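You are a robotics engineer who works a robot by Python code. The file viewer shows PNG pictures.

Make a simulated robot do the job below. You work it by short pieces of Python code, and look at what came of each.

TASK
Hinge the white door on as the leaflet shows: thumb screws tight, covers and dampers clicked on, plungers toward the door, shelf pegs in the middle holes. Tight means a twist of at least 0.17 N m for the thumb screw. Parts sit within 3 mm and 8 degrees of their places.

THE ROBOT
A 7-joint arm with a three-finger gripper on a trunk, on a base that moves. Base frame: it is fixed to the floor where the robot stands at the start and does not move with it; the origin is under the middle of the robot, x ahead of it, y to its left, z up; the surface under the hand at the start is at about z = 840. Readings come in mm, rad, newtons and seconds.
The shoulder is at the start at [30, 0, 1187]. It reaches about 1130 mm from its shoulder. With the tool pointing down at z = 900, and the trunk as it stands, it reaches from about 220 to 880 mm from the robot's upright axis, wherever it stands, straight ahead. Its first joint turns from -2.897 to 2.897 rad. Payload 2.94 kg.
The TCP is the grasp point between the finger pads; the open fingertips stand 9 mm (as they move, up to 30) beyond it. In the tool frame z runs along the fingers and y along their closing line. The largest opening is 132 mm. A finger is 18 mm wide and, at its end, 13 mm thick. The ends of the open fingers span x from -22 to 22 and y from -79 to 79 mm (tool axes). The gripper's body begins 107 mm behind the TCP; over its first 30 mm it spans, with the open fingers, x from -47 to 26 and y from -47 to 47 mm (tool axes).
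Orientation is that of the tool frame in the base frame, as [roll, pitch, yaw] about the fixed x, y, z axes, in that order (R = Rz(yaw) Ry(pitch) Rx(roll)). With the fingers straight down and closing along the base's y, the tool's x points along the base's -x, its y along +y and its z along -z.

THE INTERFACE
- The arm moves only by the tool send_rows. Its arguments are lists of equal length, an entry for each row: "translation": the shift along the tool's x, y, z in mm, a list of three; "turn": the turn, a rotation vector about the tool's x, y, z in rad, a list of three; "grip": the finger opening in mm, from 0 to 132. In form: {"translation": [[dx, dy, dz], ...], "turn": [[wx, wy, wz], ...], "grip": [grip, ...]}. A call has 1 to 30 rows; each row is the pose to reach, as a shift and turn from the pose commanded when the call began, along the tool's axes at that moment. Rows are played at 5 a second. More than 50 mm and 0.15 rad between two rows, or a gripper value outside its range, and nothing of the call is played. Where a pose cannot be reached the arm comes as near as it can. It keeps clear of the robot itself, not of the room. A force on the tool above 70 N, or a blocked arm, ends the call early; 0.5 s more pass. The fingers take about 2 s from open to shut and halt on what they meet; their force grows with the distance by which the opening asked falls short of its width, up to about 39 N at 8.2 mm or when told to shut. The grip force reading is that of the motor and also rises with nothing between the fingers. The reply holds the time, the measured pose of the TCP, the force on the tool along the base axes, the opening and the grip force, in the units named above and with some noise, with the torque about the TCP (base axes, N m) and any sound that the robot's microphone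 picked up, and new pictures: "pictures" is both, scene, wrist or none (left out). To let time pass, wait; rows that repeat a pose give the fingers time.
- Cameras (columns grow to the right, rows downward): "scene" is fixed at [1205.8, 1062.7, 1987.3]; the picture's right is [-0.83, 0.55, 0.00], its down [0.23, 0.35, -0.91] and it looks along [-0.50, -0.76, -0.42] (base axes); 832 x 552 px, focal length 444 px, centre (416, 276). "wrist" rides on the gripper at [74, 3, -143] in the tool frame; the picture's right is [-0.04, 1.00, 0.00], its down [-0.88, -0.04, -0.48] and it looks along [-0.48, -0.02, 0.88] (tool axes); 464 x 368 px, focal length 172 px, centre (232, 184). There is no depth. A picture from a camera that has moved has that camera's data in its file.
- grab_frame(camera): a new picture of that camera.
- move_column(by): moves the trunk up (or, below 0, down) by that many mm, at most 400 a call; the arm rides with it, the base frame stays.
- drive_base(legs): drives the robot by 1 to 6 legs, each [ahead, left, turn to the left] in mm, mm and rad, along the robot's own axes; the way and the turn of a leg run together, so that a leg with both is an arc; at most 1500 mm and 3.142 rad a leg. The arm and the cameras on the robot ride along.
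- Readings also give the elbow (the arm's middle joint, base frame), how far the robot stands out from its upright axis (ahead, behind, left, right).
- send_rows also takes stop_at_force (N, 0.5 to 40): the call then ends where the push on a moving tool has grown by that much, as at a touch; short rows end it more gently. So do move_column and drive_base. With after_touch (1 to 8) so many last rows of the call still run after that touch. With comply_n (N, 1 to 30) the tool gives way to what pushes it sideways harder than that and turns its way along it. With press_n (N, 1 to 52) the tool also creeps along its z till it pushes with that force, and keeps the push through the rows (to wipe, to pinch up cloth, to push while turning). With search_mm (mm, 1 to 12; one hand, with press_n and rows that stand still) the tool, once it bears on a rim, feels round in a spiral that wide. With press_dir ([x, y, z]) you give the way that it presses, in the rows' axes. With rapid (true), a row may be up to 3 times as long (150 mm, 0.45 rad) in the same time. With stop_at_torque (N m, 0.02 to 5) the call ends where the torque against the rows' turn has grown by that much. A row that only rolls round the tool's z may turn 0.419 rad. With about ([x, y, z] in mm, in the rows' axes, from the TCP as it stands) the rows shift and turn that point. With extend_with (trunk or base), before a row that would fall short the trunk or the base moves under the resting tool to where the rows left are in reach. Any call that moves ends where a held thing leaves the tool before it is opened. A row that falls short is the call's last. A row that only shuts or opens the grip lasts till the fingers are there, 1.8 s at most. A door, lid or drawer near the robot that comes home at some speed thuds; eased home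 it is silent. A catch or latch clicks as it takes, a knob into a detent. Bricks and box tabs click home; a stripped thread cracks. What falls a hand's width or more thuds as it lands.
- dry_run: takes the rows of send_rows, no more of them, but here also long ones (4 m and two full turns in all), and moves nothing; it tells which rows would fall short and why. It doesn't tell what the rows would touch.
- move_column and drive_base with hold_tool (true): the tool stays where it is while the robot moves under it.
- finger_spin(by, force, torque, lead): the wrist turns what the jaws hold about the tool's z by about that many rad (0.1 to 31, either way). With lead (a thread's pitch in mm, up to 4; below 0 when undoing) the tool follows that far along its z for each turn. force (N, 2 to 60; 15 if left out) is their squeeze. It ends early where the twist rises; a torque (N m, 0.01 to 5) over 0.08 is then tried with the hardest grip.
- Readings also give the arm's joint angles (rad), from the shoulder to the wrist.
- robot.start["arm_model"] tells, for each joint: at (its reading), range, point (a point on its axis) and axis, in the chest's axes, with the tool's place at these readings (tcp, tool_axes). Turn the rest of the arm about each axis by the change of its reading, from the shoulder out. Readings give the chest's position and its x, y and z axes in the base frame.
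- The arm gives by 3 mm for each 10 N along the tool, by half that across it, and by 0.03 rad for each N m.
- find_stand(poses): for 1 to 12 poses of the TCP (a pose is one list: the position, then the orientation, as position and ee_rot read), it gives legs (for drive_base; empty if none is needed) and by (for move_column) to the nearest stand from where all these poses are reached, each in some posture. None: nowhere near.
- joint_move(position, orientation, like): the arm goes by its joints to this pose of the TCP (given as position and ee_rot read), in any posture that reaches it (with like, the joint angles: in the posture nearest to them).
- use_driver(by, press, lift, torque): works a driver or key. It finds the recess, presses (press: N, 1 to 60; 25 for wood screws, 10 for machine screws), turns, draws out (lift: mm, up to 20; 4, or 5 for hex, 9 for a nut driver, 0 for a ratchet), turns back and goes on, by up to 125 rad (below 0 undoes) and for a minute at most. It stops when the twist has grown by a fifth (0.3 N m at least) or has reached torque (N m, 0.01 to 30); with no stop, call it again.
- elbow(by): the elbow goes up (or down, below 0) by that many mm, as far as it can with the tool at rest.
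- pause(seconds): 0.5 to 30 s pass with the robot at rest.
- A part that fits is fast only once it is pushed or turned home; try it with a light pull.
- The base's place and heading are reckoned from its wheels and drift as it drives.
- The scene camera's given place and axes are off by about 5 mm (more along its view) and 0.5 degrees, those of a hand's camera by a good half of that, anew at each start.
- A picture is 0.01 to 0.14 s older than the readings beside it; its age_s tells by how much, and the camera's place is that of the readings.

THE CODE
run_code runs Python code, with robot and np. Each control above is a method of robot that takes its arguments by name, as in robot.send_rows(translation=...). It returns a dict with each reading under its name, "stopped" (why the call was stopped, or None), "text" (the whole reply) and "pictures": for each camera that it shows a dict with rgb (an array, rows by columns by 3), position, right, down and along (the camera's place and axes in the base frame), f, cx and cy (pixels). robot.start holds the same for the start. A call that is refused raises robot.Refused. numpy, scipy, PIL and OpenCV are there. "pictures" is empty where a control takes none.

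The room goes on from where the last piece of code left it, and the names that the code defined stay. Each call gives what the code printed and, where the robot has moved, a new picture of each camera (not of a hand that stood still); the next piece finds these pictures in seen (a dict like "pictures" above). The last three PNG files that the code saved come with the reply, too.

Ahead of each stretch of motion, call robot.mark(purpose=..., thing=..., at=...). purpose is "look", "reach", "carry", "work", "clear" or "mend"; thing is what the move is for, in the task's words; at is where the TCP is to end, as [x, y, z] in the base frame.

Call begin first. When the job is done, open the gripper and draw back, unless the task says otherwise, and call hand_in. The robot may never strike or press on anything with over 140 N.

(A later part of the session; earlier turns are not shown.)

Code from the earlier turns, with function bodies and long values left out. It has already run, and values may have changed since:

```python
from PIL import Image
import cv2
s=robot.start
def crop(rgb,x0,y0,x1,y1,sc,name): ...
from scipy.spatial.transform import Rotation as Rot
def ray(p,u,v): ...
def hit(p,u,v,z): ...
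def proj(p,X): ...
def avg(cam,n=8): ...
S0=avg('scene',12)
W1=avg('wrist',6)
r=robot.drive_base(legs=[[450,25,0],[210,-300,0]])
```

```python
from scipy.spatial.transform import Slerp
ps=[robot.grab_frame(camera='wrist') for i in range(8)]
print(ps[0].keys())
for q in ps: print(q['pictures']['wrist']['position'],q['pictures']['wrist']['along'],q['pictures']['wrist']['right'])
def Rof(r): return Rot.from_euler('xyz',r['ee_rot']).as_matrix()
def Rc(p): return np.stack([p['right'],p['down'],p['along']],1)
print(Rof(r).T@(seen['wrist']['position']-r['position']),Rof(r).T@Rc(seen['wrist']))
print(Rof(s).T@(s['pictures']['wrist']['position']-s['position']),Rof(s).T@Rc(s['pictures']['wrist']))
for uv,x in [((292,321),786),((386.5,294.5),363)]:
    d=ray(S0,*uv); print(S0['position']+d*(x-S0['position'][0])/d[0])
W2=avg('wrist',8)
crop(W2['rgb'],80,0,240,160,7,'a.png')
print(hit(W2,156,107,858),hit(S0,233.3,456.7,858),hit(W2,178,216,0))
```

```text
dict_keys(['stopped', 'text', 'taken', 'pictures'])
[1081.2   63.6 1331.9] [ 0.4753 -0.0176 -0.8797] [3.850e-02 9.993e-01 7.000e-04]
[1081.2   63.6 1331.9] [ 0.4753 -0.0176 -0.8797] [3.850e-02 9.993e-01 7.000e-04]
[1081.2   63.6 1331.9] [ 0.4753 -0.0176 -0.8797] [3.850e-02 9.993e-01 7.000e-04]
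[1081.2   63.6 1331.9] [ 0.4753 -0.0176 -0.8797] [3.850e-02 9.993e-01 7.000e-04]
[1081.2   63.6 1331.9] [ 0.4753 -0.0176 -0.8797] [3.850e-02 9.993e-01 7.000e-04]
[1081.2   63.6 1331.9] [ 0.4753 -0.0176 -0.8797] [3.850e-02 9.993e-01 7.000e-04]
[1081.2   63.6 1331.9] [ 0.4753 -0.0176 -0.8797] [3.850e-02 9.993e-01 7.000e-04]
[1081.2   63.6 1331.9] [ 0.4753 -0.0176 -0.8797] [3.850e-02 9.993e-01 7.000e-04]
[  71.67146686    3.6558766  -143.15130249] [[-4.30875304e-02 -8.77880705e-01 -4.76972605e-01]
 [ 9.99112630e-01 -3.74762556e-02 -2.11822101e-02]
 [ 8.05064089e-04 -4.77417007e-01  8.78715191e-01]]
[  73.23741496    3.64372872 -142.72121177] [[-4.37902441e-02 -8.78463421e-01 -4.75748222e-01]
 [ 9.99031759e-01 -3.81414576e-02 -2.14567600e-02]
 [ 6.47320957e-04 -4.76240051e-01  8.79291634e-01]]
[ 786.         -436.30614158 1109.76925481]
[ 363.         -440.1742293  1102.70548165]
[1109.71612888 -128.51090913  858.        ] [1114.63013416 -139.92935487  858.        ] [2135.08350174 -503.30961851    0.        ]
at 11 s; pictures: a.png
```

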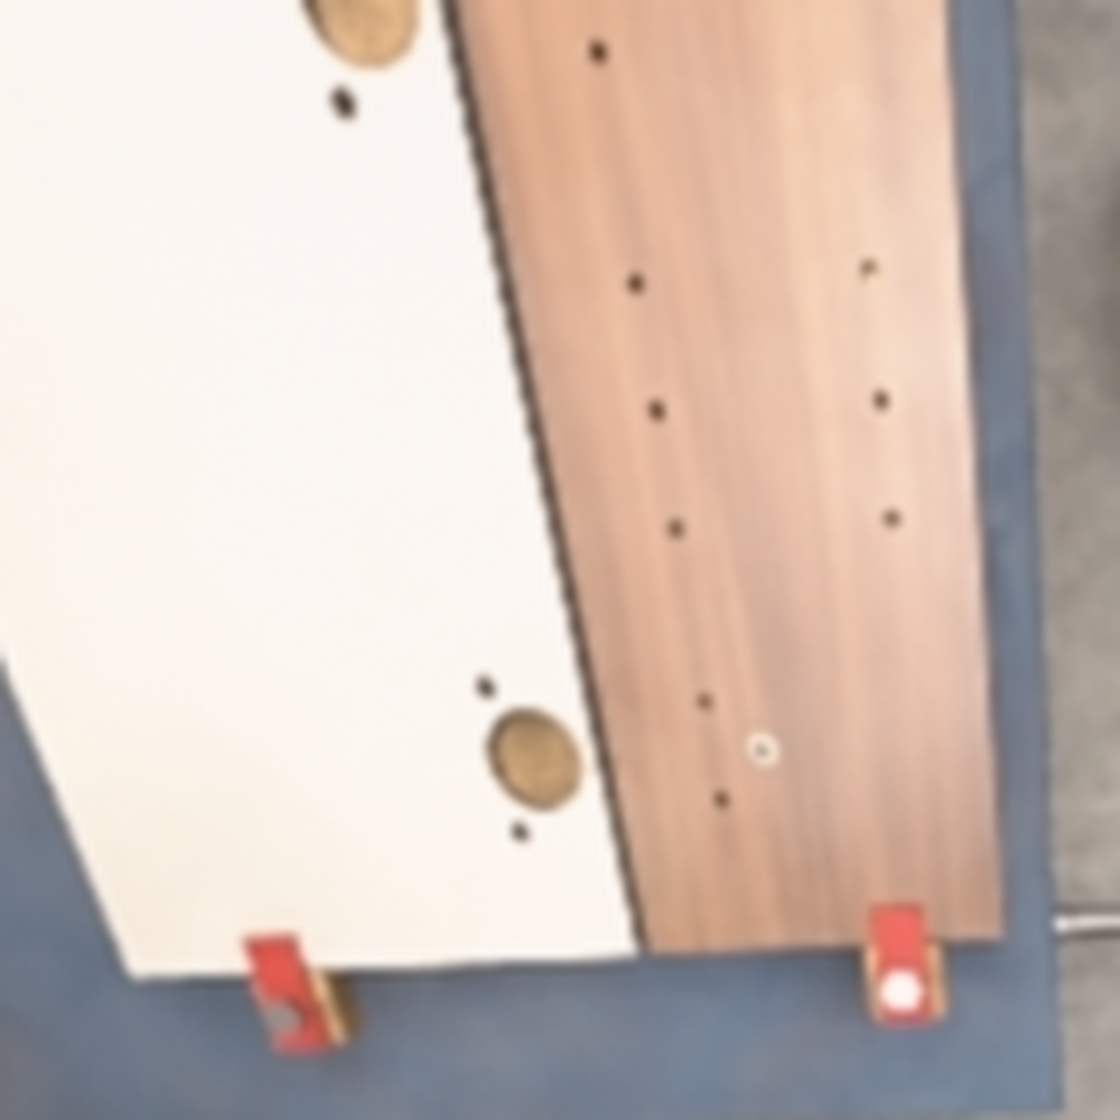

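```python
CAM_T=np.array([73.5,3.4,-142.8]); CAM_R=Rot.from_matrix(Rof(s).T@Rc(s['pictures']['wrist'])).as_matrix()
LOG=[]
def pose_of(p):
    R=Rot.from_matrix(Rc(p)@CAM_R.T).as_matrix(); return p['position']-R@CAM_T,R
def pose():
    return pose_of(robot.grab_frame(camera='wrist')['pictures']['wrist'])
def Rdown(xang,tilt=0):
    # tool z down, tool x at base azimuth xang (deg); tilt (deg) about tool y swings z away from tool x
    a=np.radians(xang); x=np.array([np.cos(a),np.sin(a),0]); z=np.array([0,0,-1.]); y=np.cross(z,x)
    return np.stack([x,y,z],1)@Rot.from_rotvec([0,-np.radians(tilt),0]).as_matrix()
GRIP=132.
def plan(wps,grip=None,step=40,rstep=0.12,start=None,blend=25,gspan=(0,1)):
    p0,R0=start or pose()
    P=[p0]+[np.array(w[0],float) for w in wps]; Rs=[R0]
    for w in wps: Rs.append(Rs[-1] if w[1] is None else w[1])
    L=[max(np.linalg.norm(P[i+1]-P[i])/step,Rot.from_matrix(Rs[i].T@Rs[i+1]).magnitude()/rstep,1e-3) for i in range(len(wps))]
    T=np.r_[0,np.cumsum(L)]; tot=T[-1]
    n=max(2,int(np.ceil(tot+1.5)))
    v=np.minimum(1,np.minimum(np.arange(n)+.7,np.arange(n)[::-1]+.5)/2.0); ss=np.cumsum(v)/v.sum()*tot
    sl=Slerp(T,Rot.from_matrix(Rs)); P=np.array(P)
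    f=lambda t:np.array([np.interp(t,T,P[:,k]) for k in range(3)])
    tr=[];tu=[];g=[]
    for i,t in enumerate(ss):
        t=min(t,tot); h=min(blend/step,t,tot-t)
        q=np.mean([f(t+d) for d in np.linspace(-h,h,9)],0)
        tr.append((R0.T@(q-p0)).tolist()); tu.append(Rot.from_matrix(R0.T@sl(t).as_matrix()).as_rotvec().tolist())
        k=np.clip(((i+1)/n-gspan[0])/(gspan[1]-gspan[0]),0,1)
        g.append(float(GRIP if grip is None else GRIP+(grip-GRIP)*k))
    return dict(translation=tr,turn=tu,grip=g)
def brief(r):
    t=r['text'].split('\n')
    print(' | '.join(l for l in t if not l.startswith(('elbow','trunk','robot x','stands','chest'))), '| stopped:',r['stopped'])
def go(wps,grip=None,step=40,rstep=0.12,blend=25,gspan=(0,1),**kw):
    global GRIP
    rows=plan(wps,grip,step,rstep,None,blend,gspan)
    r=robot.send_rows(**rows,**kw); GRIP=rows['grip'][-1]; brief(r)
    p=robot.grab_frame(camera='wrist')['pictures']['wrist']; LOG.append((r['position'],r['ee_rot'],p['position'],Rc(p)))
    print('  pose',pose_of(p)[0].round(2),np.degrees(Rot.from_matrix(pose_of(p)[1]).as_euler('xyz')).round(2))
    return r
V={'W2':W2}
Rl=Rdown(90,50)
nrm=np.array([0,np.cos(np.radians(28)),np.sin(np.radians(28))]); up=np.array([0,-np.sin(np.radians(28)),np.cos(np.radians(28))])
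L0=np.array([572,-288,840.])
cam=L0+up*185+215*np.array([0,np.cos(np.radians(36)),np.sin(np.radians(36))])
tl=cam-Rl@CAM_T; print(tl,(tl-L0)@nrm,Rl)
print(robot.dry_run(**plan([((980,-70,1110),Rdown(90)),(tl,Rl)],rstep=0.14,step=48))['text'])
robot.mark(purpose="look",thing="leaflet",at=tl.tolist())
r=go([((980,-60,1110),Rdown(90))])
V['d1']=avg('wrist')
```

```text
[ 568.6        -357.54962111 1094.23332983] 57.946648119544804 [[ 3.93593894e-17  1.00000000e+00 -4.69066938e-17]
 [ 6.42787610e-01 -6.12323400e-17 -7.66044443e-01]
 [-7.66044443e-01  0.00000000e+00 -6.42787610e-01]]
every row is in reach
t: 15.7 | position: [979.9, -62.8, 1110.1] | ee_rot: [-3.14, 0.001, 1.571] | ft_force: [-0.5, -0.3, -0.3] | torque: [0.03, 0.0, -0.01] | grip_width: 132.1 | finger_force: 0.1 | joint angles: [1.3, 0.023, 0.403, 1.792, 0.0, 0.92, 0.276] | joints allow a turn about the tool's z of: [2.618, -3.142] | stopped: None
  pose [ 978.54  -62.4  1111.35] [-1.7994e+02  4.0000e-02  9.0080e+01]
at 16 s; pictures: scene, wrist
```

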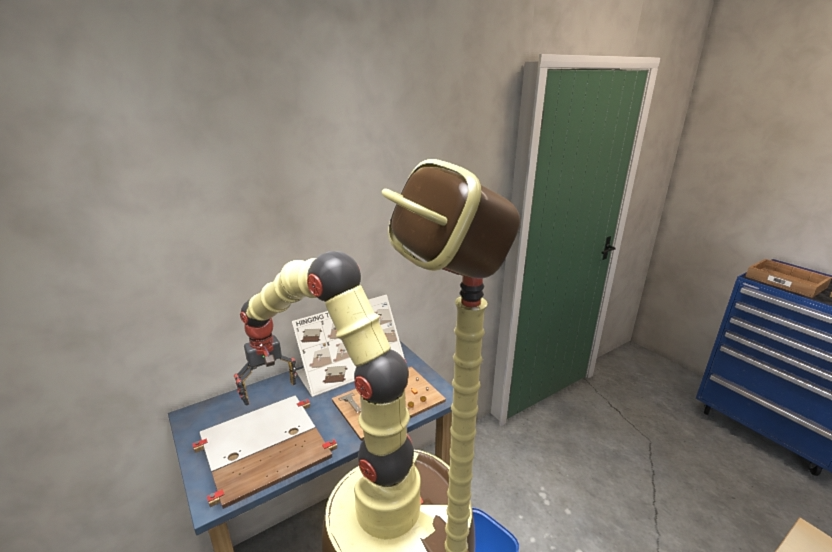

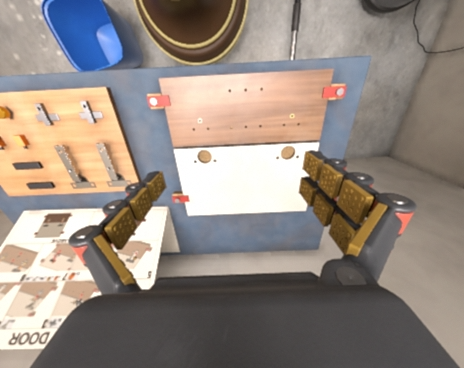

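```python
tl=tl+np.array([0,-12,-14])
robot.mark(purpose="look",thing="leaflet",at=tl.tolist())
r=go([((680,-230,1110),Rdown(90,35)),(tl,Rl)],blend=80)
V['leaf']=avg('wrist',16)
def rect(p,O,ex,ey,w,h,sc,name=None,gain=None):
    xs=(np.arange(int(w*sc))+.5)/sc; ys=(np.arange(int(h*sc))+.5)/sc
    X=np.array(O,float)+xs[None,:,None]*np.array(ex,float)+ys[:,None,None]*np.array(ey,float)
    uv=proj(p,X).astype(np.float32)-0.5
    im=cv2.remap(p['rgb'].astype(np.float32),uv[...,0],uv[...,1],cv2.INTER_LANCZOS4)
    im=np.clip(im,0,255).astype(np.uint8)
    if name: Image.fromarray(im).save(name)
    return im
def sharp(p,a=1.2,sg=1.0):
    q=dict(p); x=p['rgb'].astype(np.float32); q['rgb']=np.clip(x+a*(x-cv2.GaussianBlur(x,(0,0),sg)),0,255); return q
rect(sharp(V['leaf']),L0+up*305+[220,0,0],[-1,0,0],-up,440,310,3.6,'a.png');
```

```text
t: 20.0 | position: [568.9, -369.8, 1078.9] | ee_rot: [3.138, 0.868, 1.566] | ft_force: [-0.9, 0.2, 0.0] | torque: [0.02, -0.01, 0.01] | grip_width: 132.1 | finger_force: 0.1 | joint angles: [2.023, 0.229, 0.927, 1.023, 1.183, 0.363, -1.456] | joints allow a turn about the tool's z of: [4.887, -2.094] | stopped: None
  pose [ 567.8  -369.09 1078.27] [179.82  49.62  89.73]
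at 20 s; pictures: scene, wrist, a.png
```

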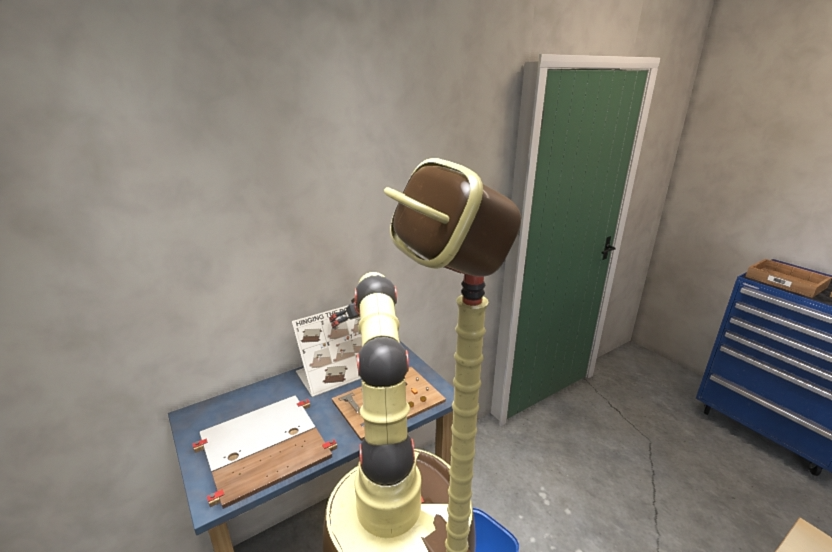

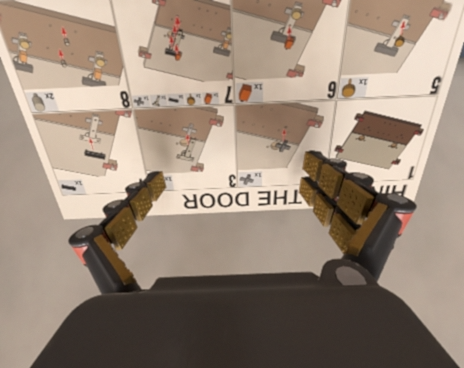

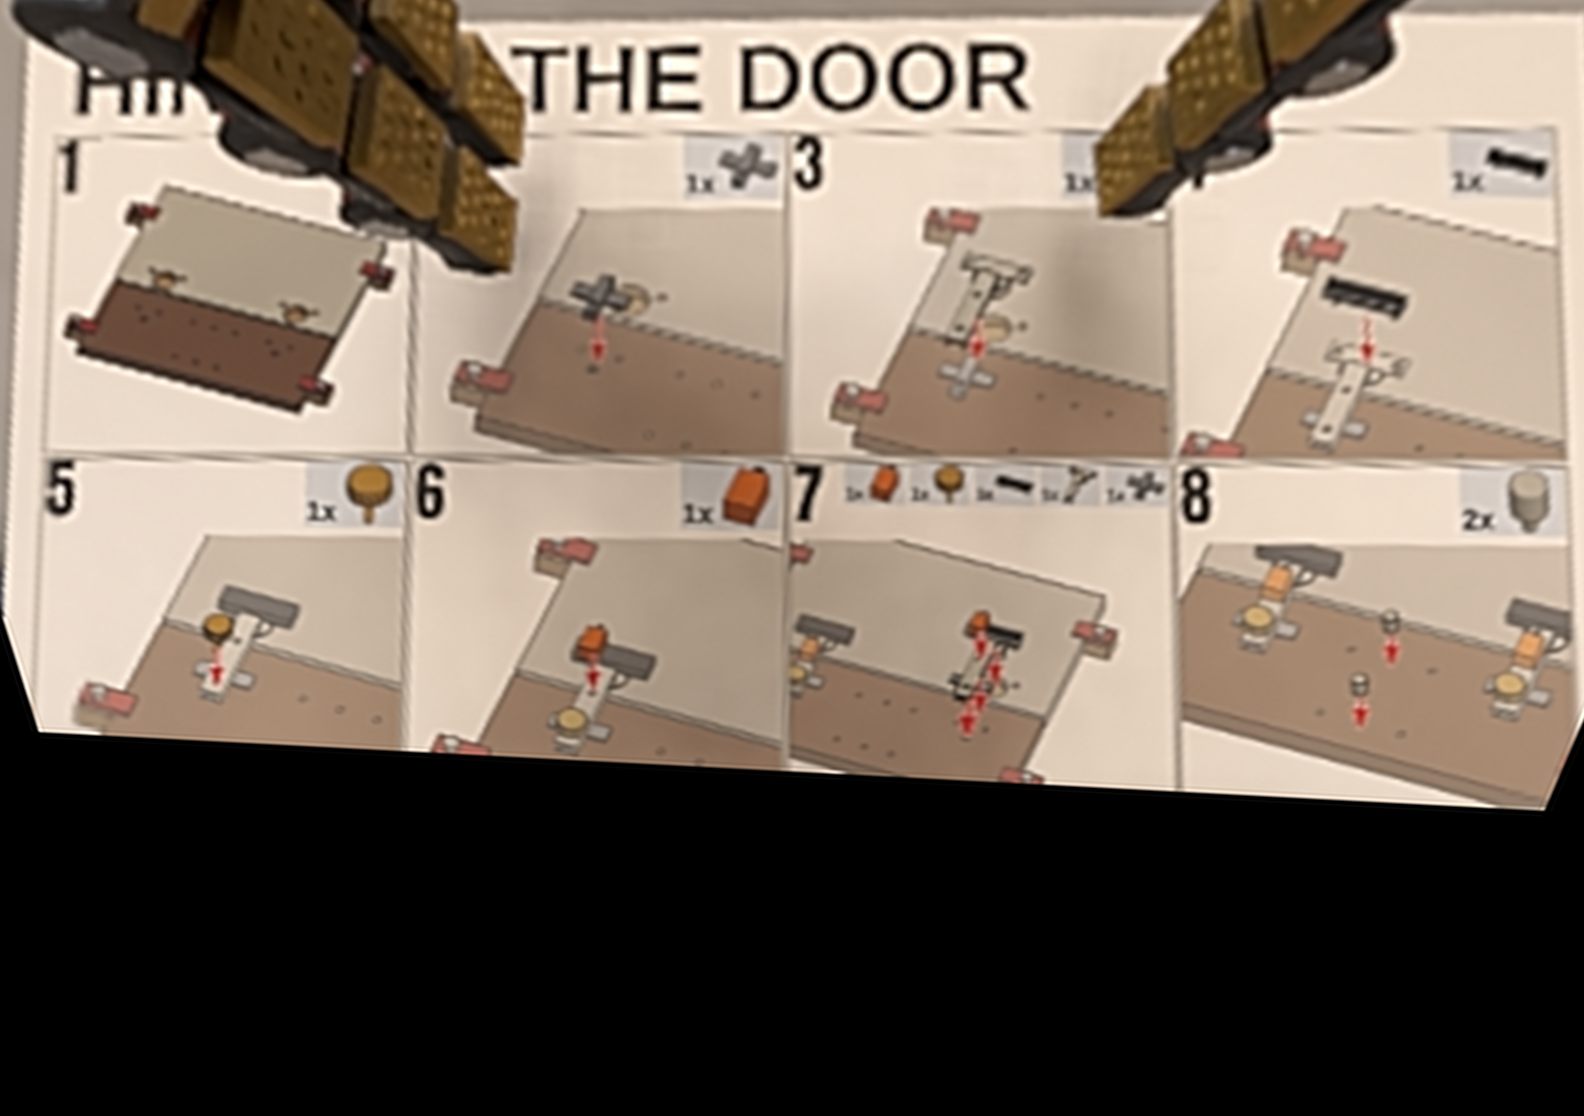

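```python
q=sharp(V['leaf'],1.5,0.9); q['rgb']=np.clip(q['rgb']*1.1,0,255)
O=L0+up*305+[220,0,0]
rect(q,O-up*35+[-130,0,0],[-1,0,0],-up,310,95,6,'a.png');
rect(q,O-up*125+[-30,0,0],[-1,0,0],-up,200,90,9,'b.png');
rect(q,O-up*125+[-220,0,0],[-1,0,0],-up,220,95,8,'c.png');
```

```text
at 20 s; pictures: a.png, b.png, c.png
```

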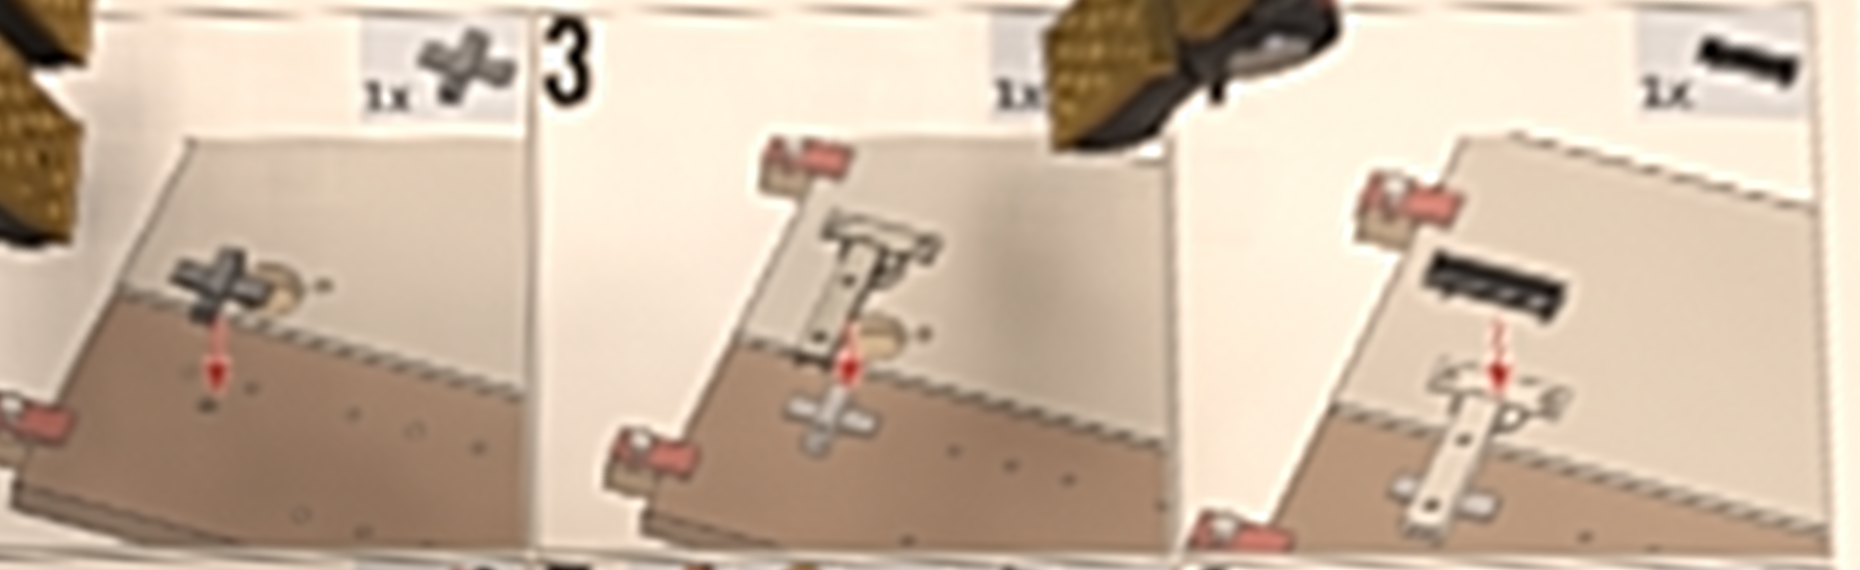

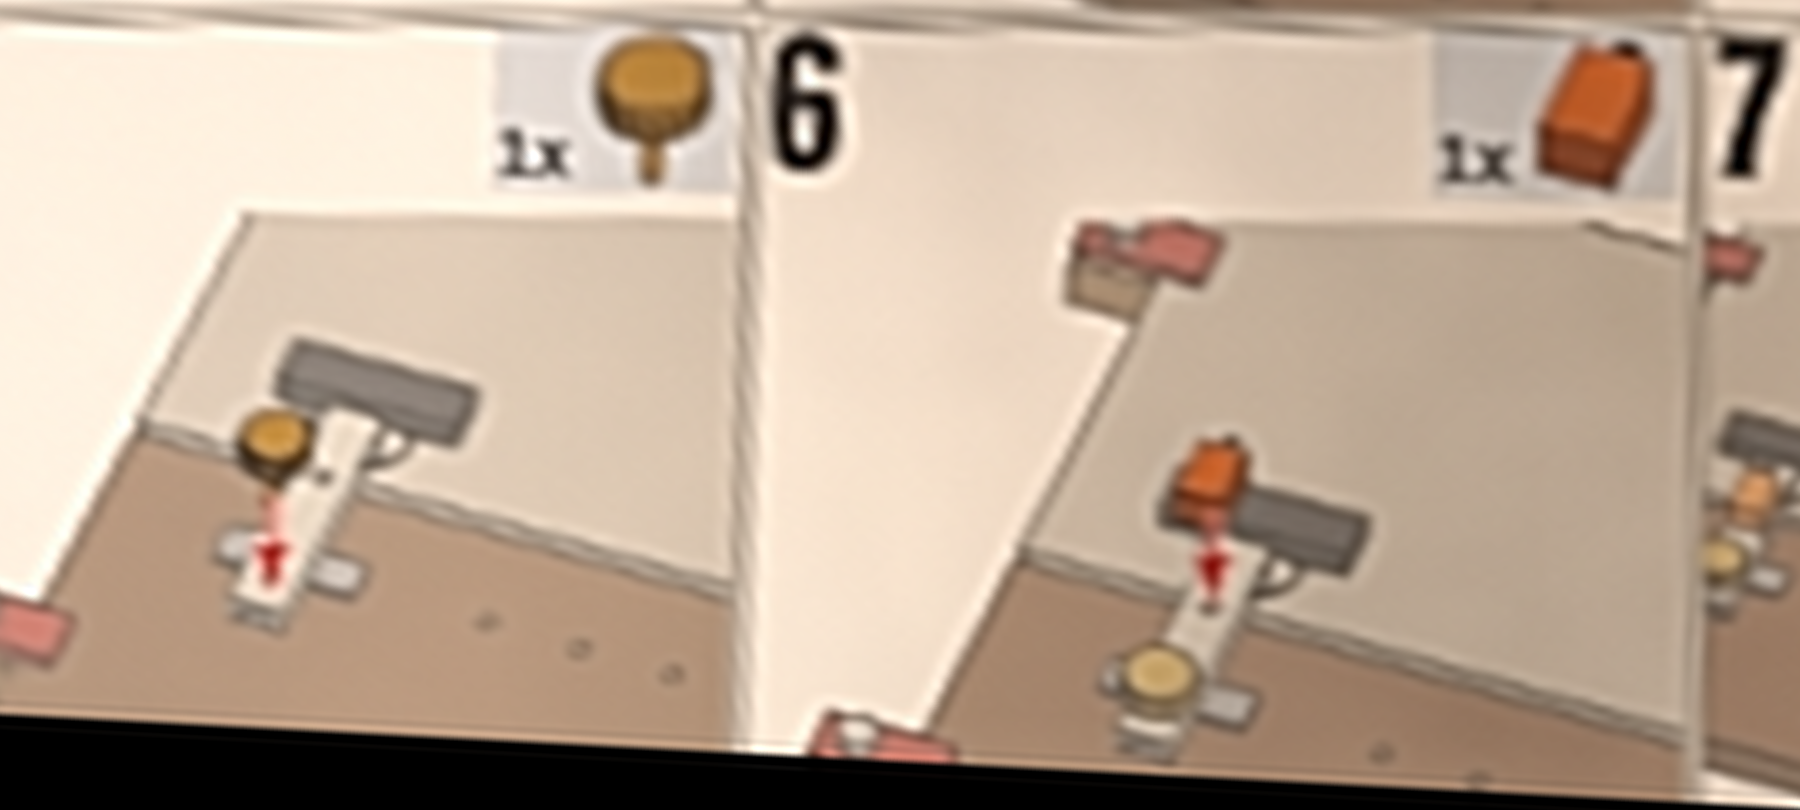

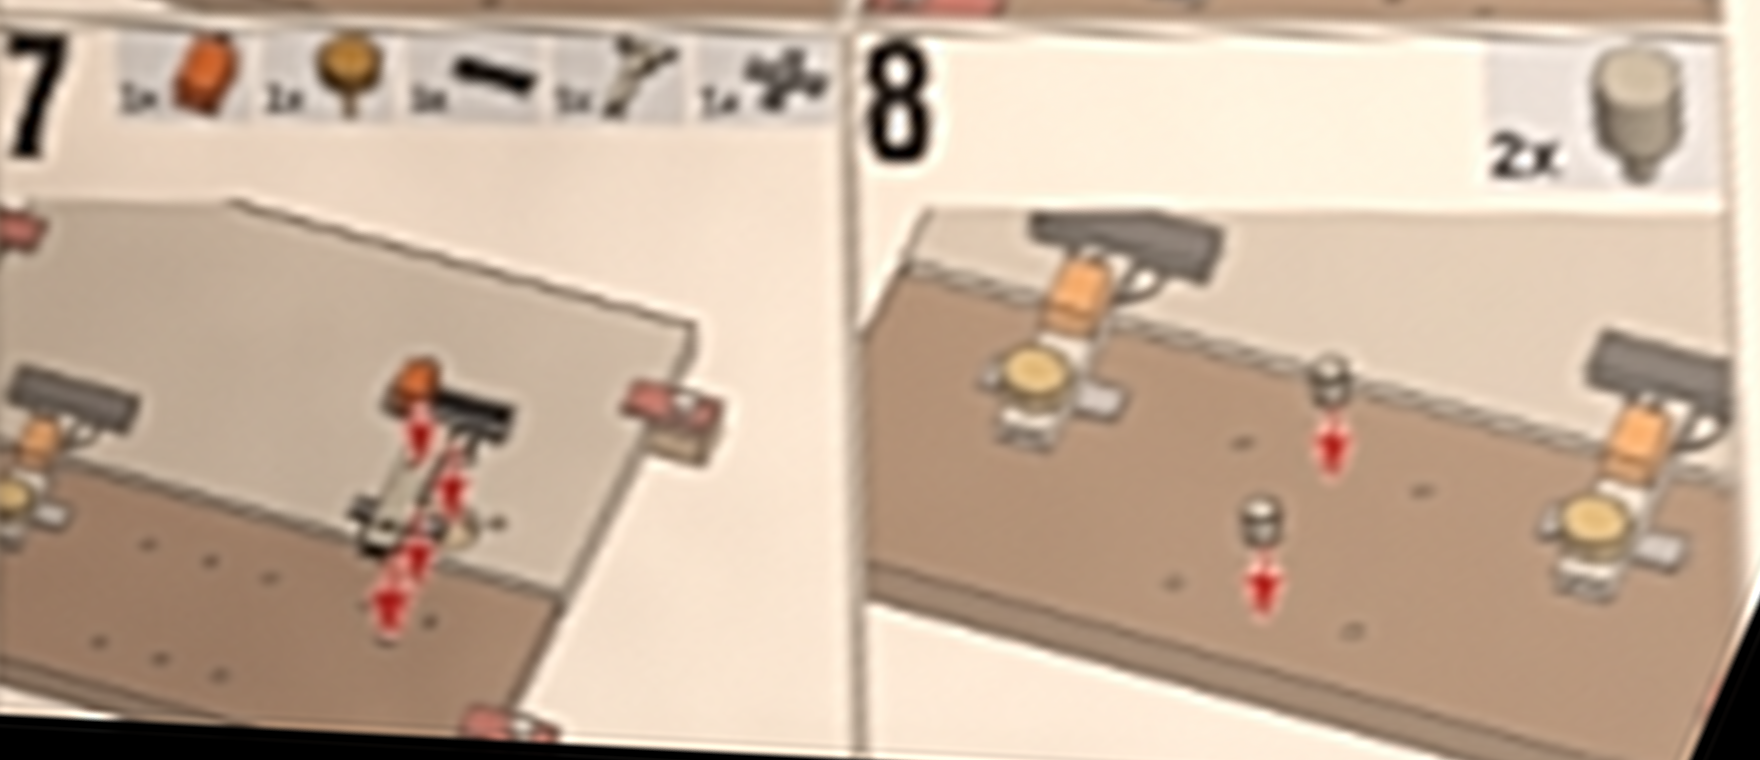

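```python
print(hit(V['d1'],90,114,862),hit(V['d1'],46,116,862))
robot.mark(purpose="reach",thing="mounting plate",at=[683,-20,880])
r=go([((585,-270,1060),Rdown(90,25)),((620,-140,985),Rdown(90))],grip=70,blend=60)
V['t1']=avg('wrist',12)
crop(V['t1']['rgb'],20,0,340,220,5,'a.png')
```

```text
[678.19889856 -19.87871318 862.        ] [582.46546736 -19.82033825 862.        ]
t: 22.3 | position: [622.4, -140.3, 983.5] | ee_rot: [-3.141, 0.006, 1.576] | ft_force: [-0.4, -0.7, -0.7] | torque: [0.01, 0.0, 0.02] | grip_width: 69.9 | finger_force: 0.0 | joint angles: [1.962, 0.321, 0.527, 1.501, 0.0, 0.782, -0.391] | joints allow a turn about the tool's z of: [3.316, -2.618] | stopped: None
  pose [ 620.89 -139.2   985.46] [-179.92    0.35   90.38]
at 22 s; pictures: scene, wrist, a.png
```

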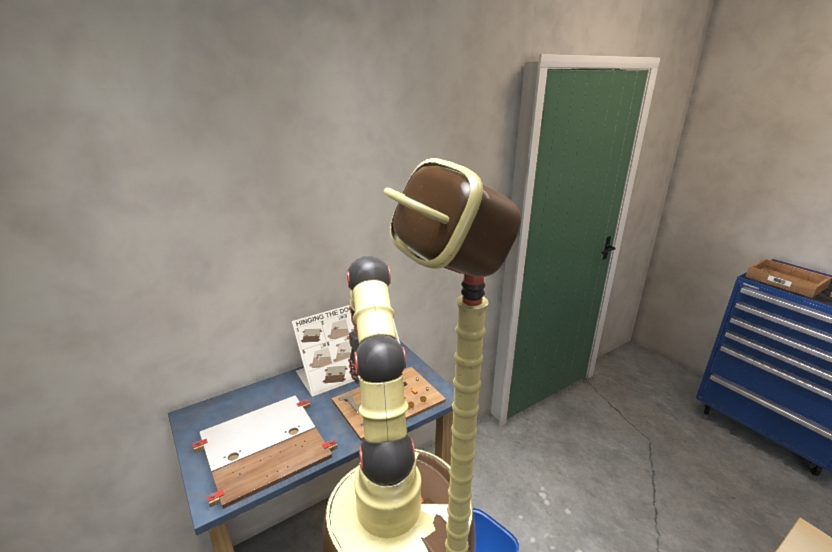

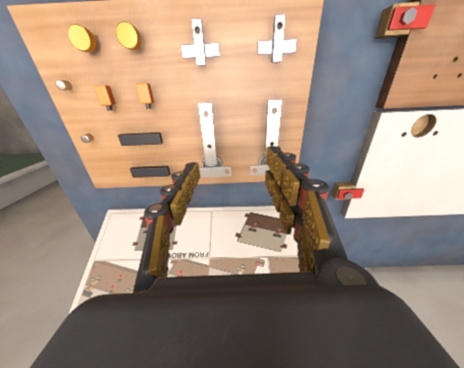

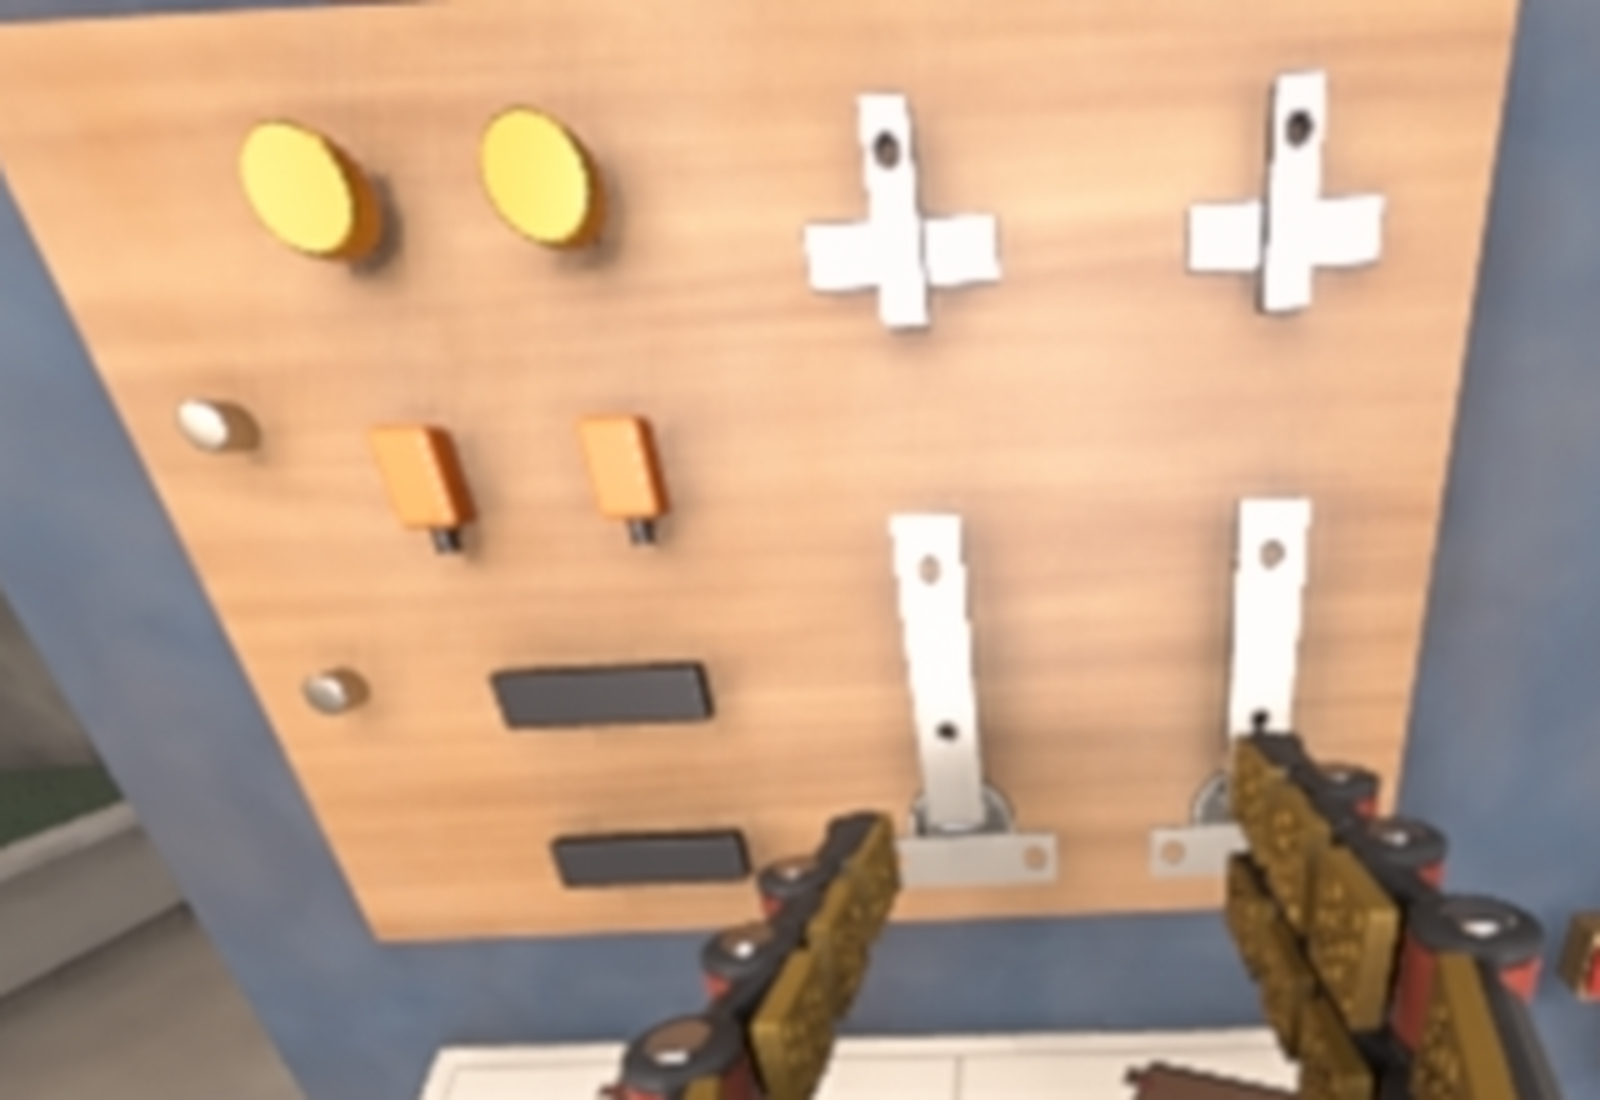

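```python
for l in LOG:
    R=Rot.from_euler('xyz',l[1]).as_matrix(); print((R.T@(l[2]-l[0])).round(2),Rot.from_matrix(R.T@l[3]@CAM_R.T).as_rotvec().round(4))
print(seen['wrist']['position'],V['t1']['position'],LOG[-1][2])
for i in range(4):
    r=robot.pause(seconds=0.5); p=robot.grab_frame(camera='wrist')['pictures']['wrist']
    print(r['t'],r['position'],r['ee_rot'],r['joint angles'],r['chest position'],pose_of(p)[0].round(2),Rot.from_matrix(pose_of(p)[1]).as_euler('xyz').round(4),p['position'])
```

```text
[  73.86    1.89 -144.08] [-0.0005  0.0004 -0.0011]
[  74.16    2.36 -143.08] [ 0.0004  0.002  -0.    ]
[  74.62    1.91 -144.75] [ 0.0008 -0.0001 -0.0015]
[ 624.   -64.8 1127.8] [ 624.   -64.8 1127.8] [ 624.   -64.8 1127.8]
22.8 [622.5, -140.6, 983.4] [-3.14, 0.005, 1.575] [1.962, 0.323, 0.527, 1.499, 0.0, 0.784, -0.391] [814.1, 408.4, 1186.0] [ 620.95 -139.54  985.37] [-3.1408  0.005   1.5772] [ 624.   -65.3 1127.8]
23.3 [622.5, -140.6, 983.4] [-3.14, 0.005, 1.575] [1.962, 0.323, 0.527, 1.499, 0.0, 0.784, -0.391] [814.1, 408.4, 1186.0] [ 620.96 -139.55  985.38] [-3.1408  0.0051  1.5771] [ 624.   -65.3 1127.8]
23.8 [622.5, -140.6, 983.4] [-3.14, 0.005, 1.575] [1.962, 0.323, 0.527, 1.499, 0.0, 0.784, -0.391] [814.1, 408.4, 1186.0] [ 620.96 -139.55  985.38] [-3.1408  0.0051  1.5771] [ 624.   -65.3 1127.8]
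24.4 [622.5, -140.6, 983.4] [-3.14, 0.005, 1.575] [1.962, 0.323, 0.527, 1.499, 0.0, 0.784, -0.391] [814.1, 408.4, 1186.0] [ 620.96 -139.55  985.38] [-3.1408  0.0051  1.5771] [ 624.   -65.3 1127.8]
at 24 s; pictures: scene, wrist
```

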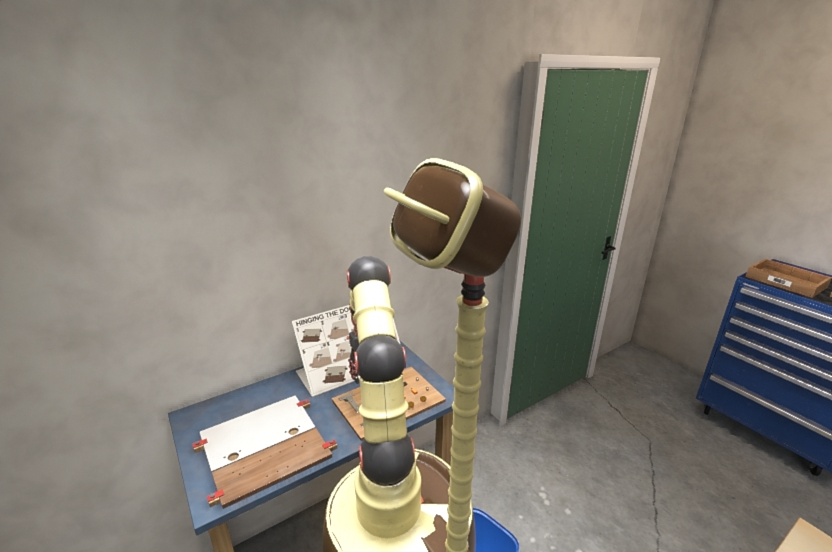

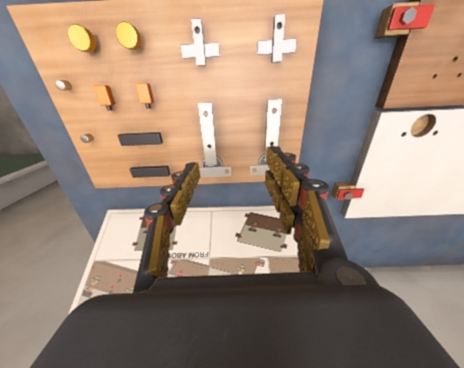

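```python
def tri(obs):
    A=np.zeros((3,3));b=np.zeros(3)
    for p,u,v in obs:
        d=ray(p,u,v); M=np.eye(3)-np.outer(d,d); A+=M; b+=M@p['position']
    X=np.linalg.solve(A,b)
    return X.round(2),[(proj(p,X)-[u,v]).round(2) for p,u,v in obs]
print(hit(V['t1'],20+1287/5,232/5,860))
robot.mark(purpose="reach",thing="mounting plate",at=[678,-20,880])
r=go([((678,-22,925),Rdown(90))],grip=30)
V['t2']=avg('wrist',12)
crop(V['t2']['rgb'],90,70,330,290,6,'a.png')
crop(V['d1']['rgb'],0,80,150,200,9,'b.png')
```

```text
[681.10349935 -20.65050592 860.        ]
t: 26.2 | position: [679.8, -22.6, 924.8] | ee_rot: [3.137, -0.001, 1.57] | ft_force: [0.1, 0.3, 0.3] | torque: [-0.03, -0.01, -0.02] | grip_width: 29.8 | finger_force: 0.0 | joint angles: [1.941, 0.133, 0.684, 1.801, 0.005, 0.522, -0.368] | joints allow a turn about the tool's z of: [3.316, -2.618] | stopped: None
  pose [678.75 -22.36 923.32] [ 1.7976e+02 -1.3000e-01  8.9890e+01]
at 26 s; pictures: scene, wrist, a.png, b.png
```

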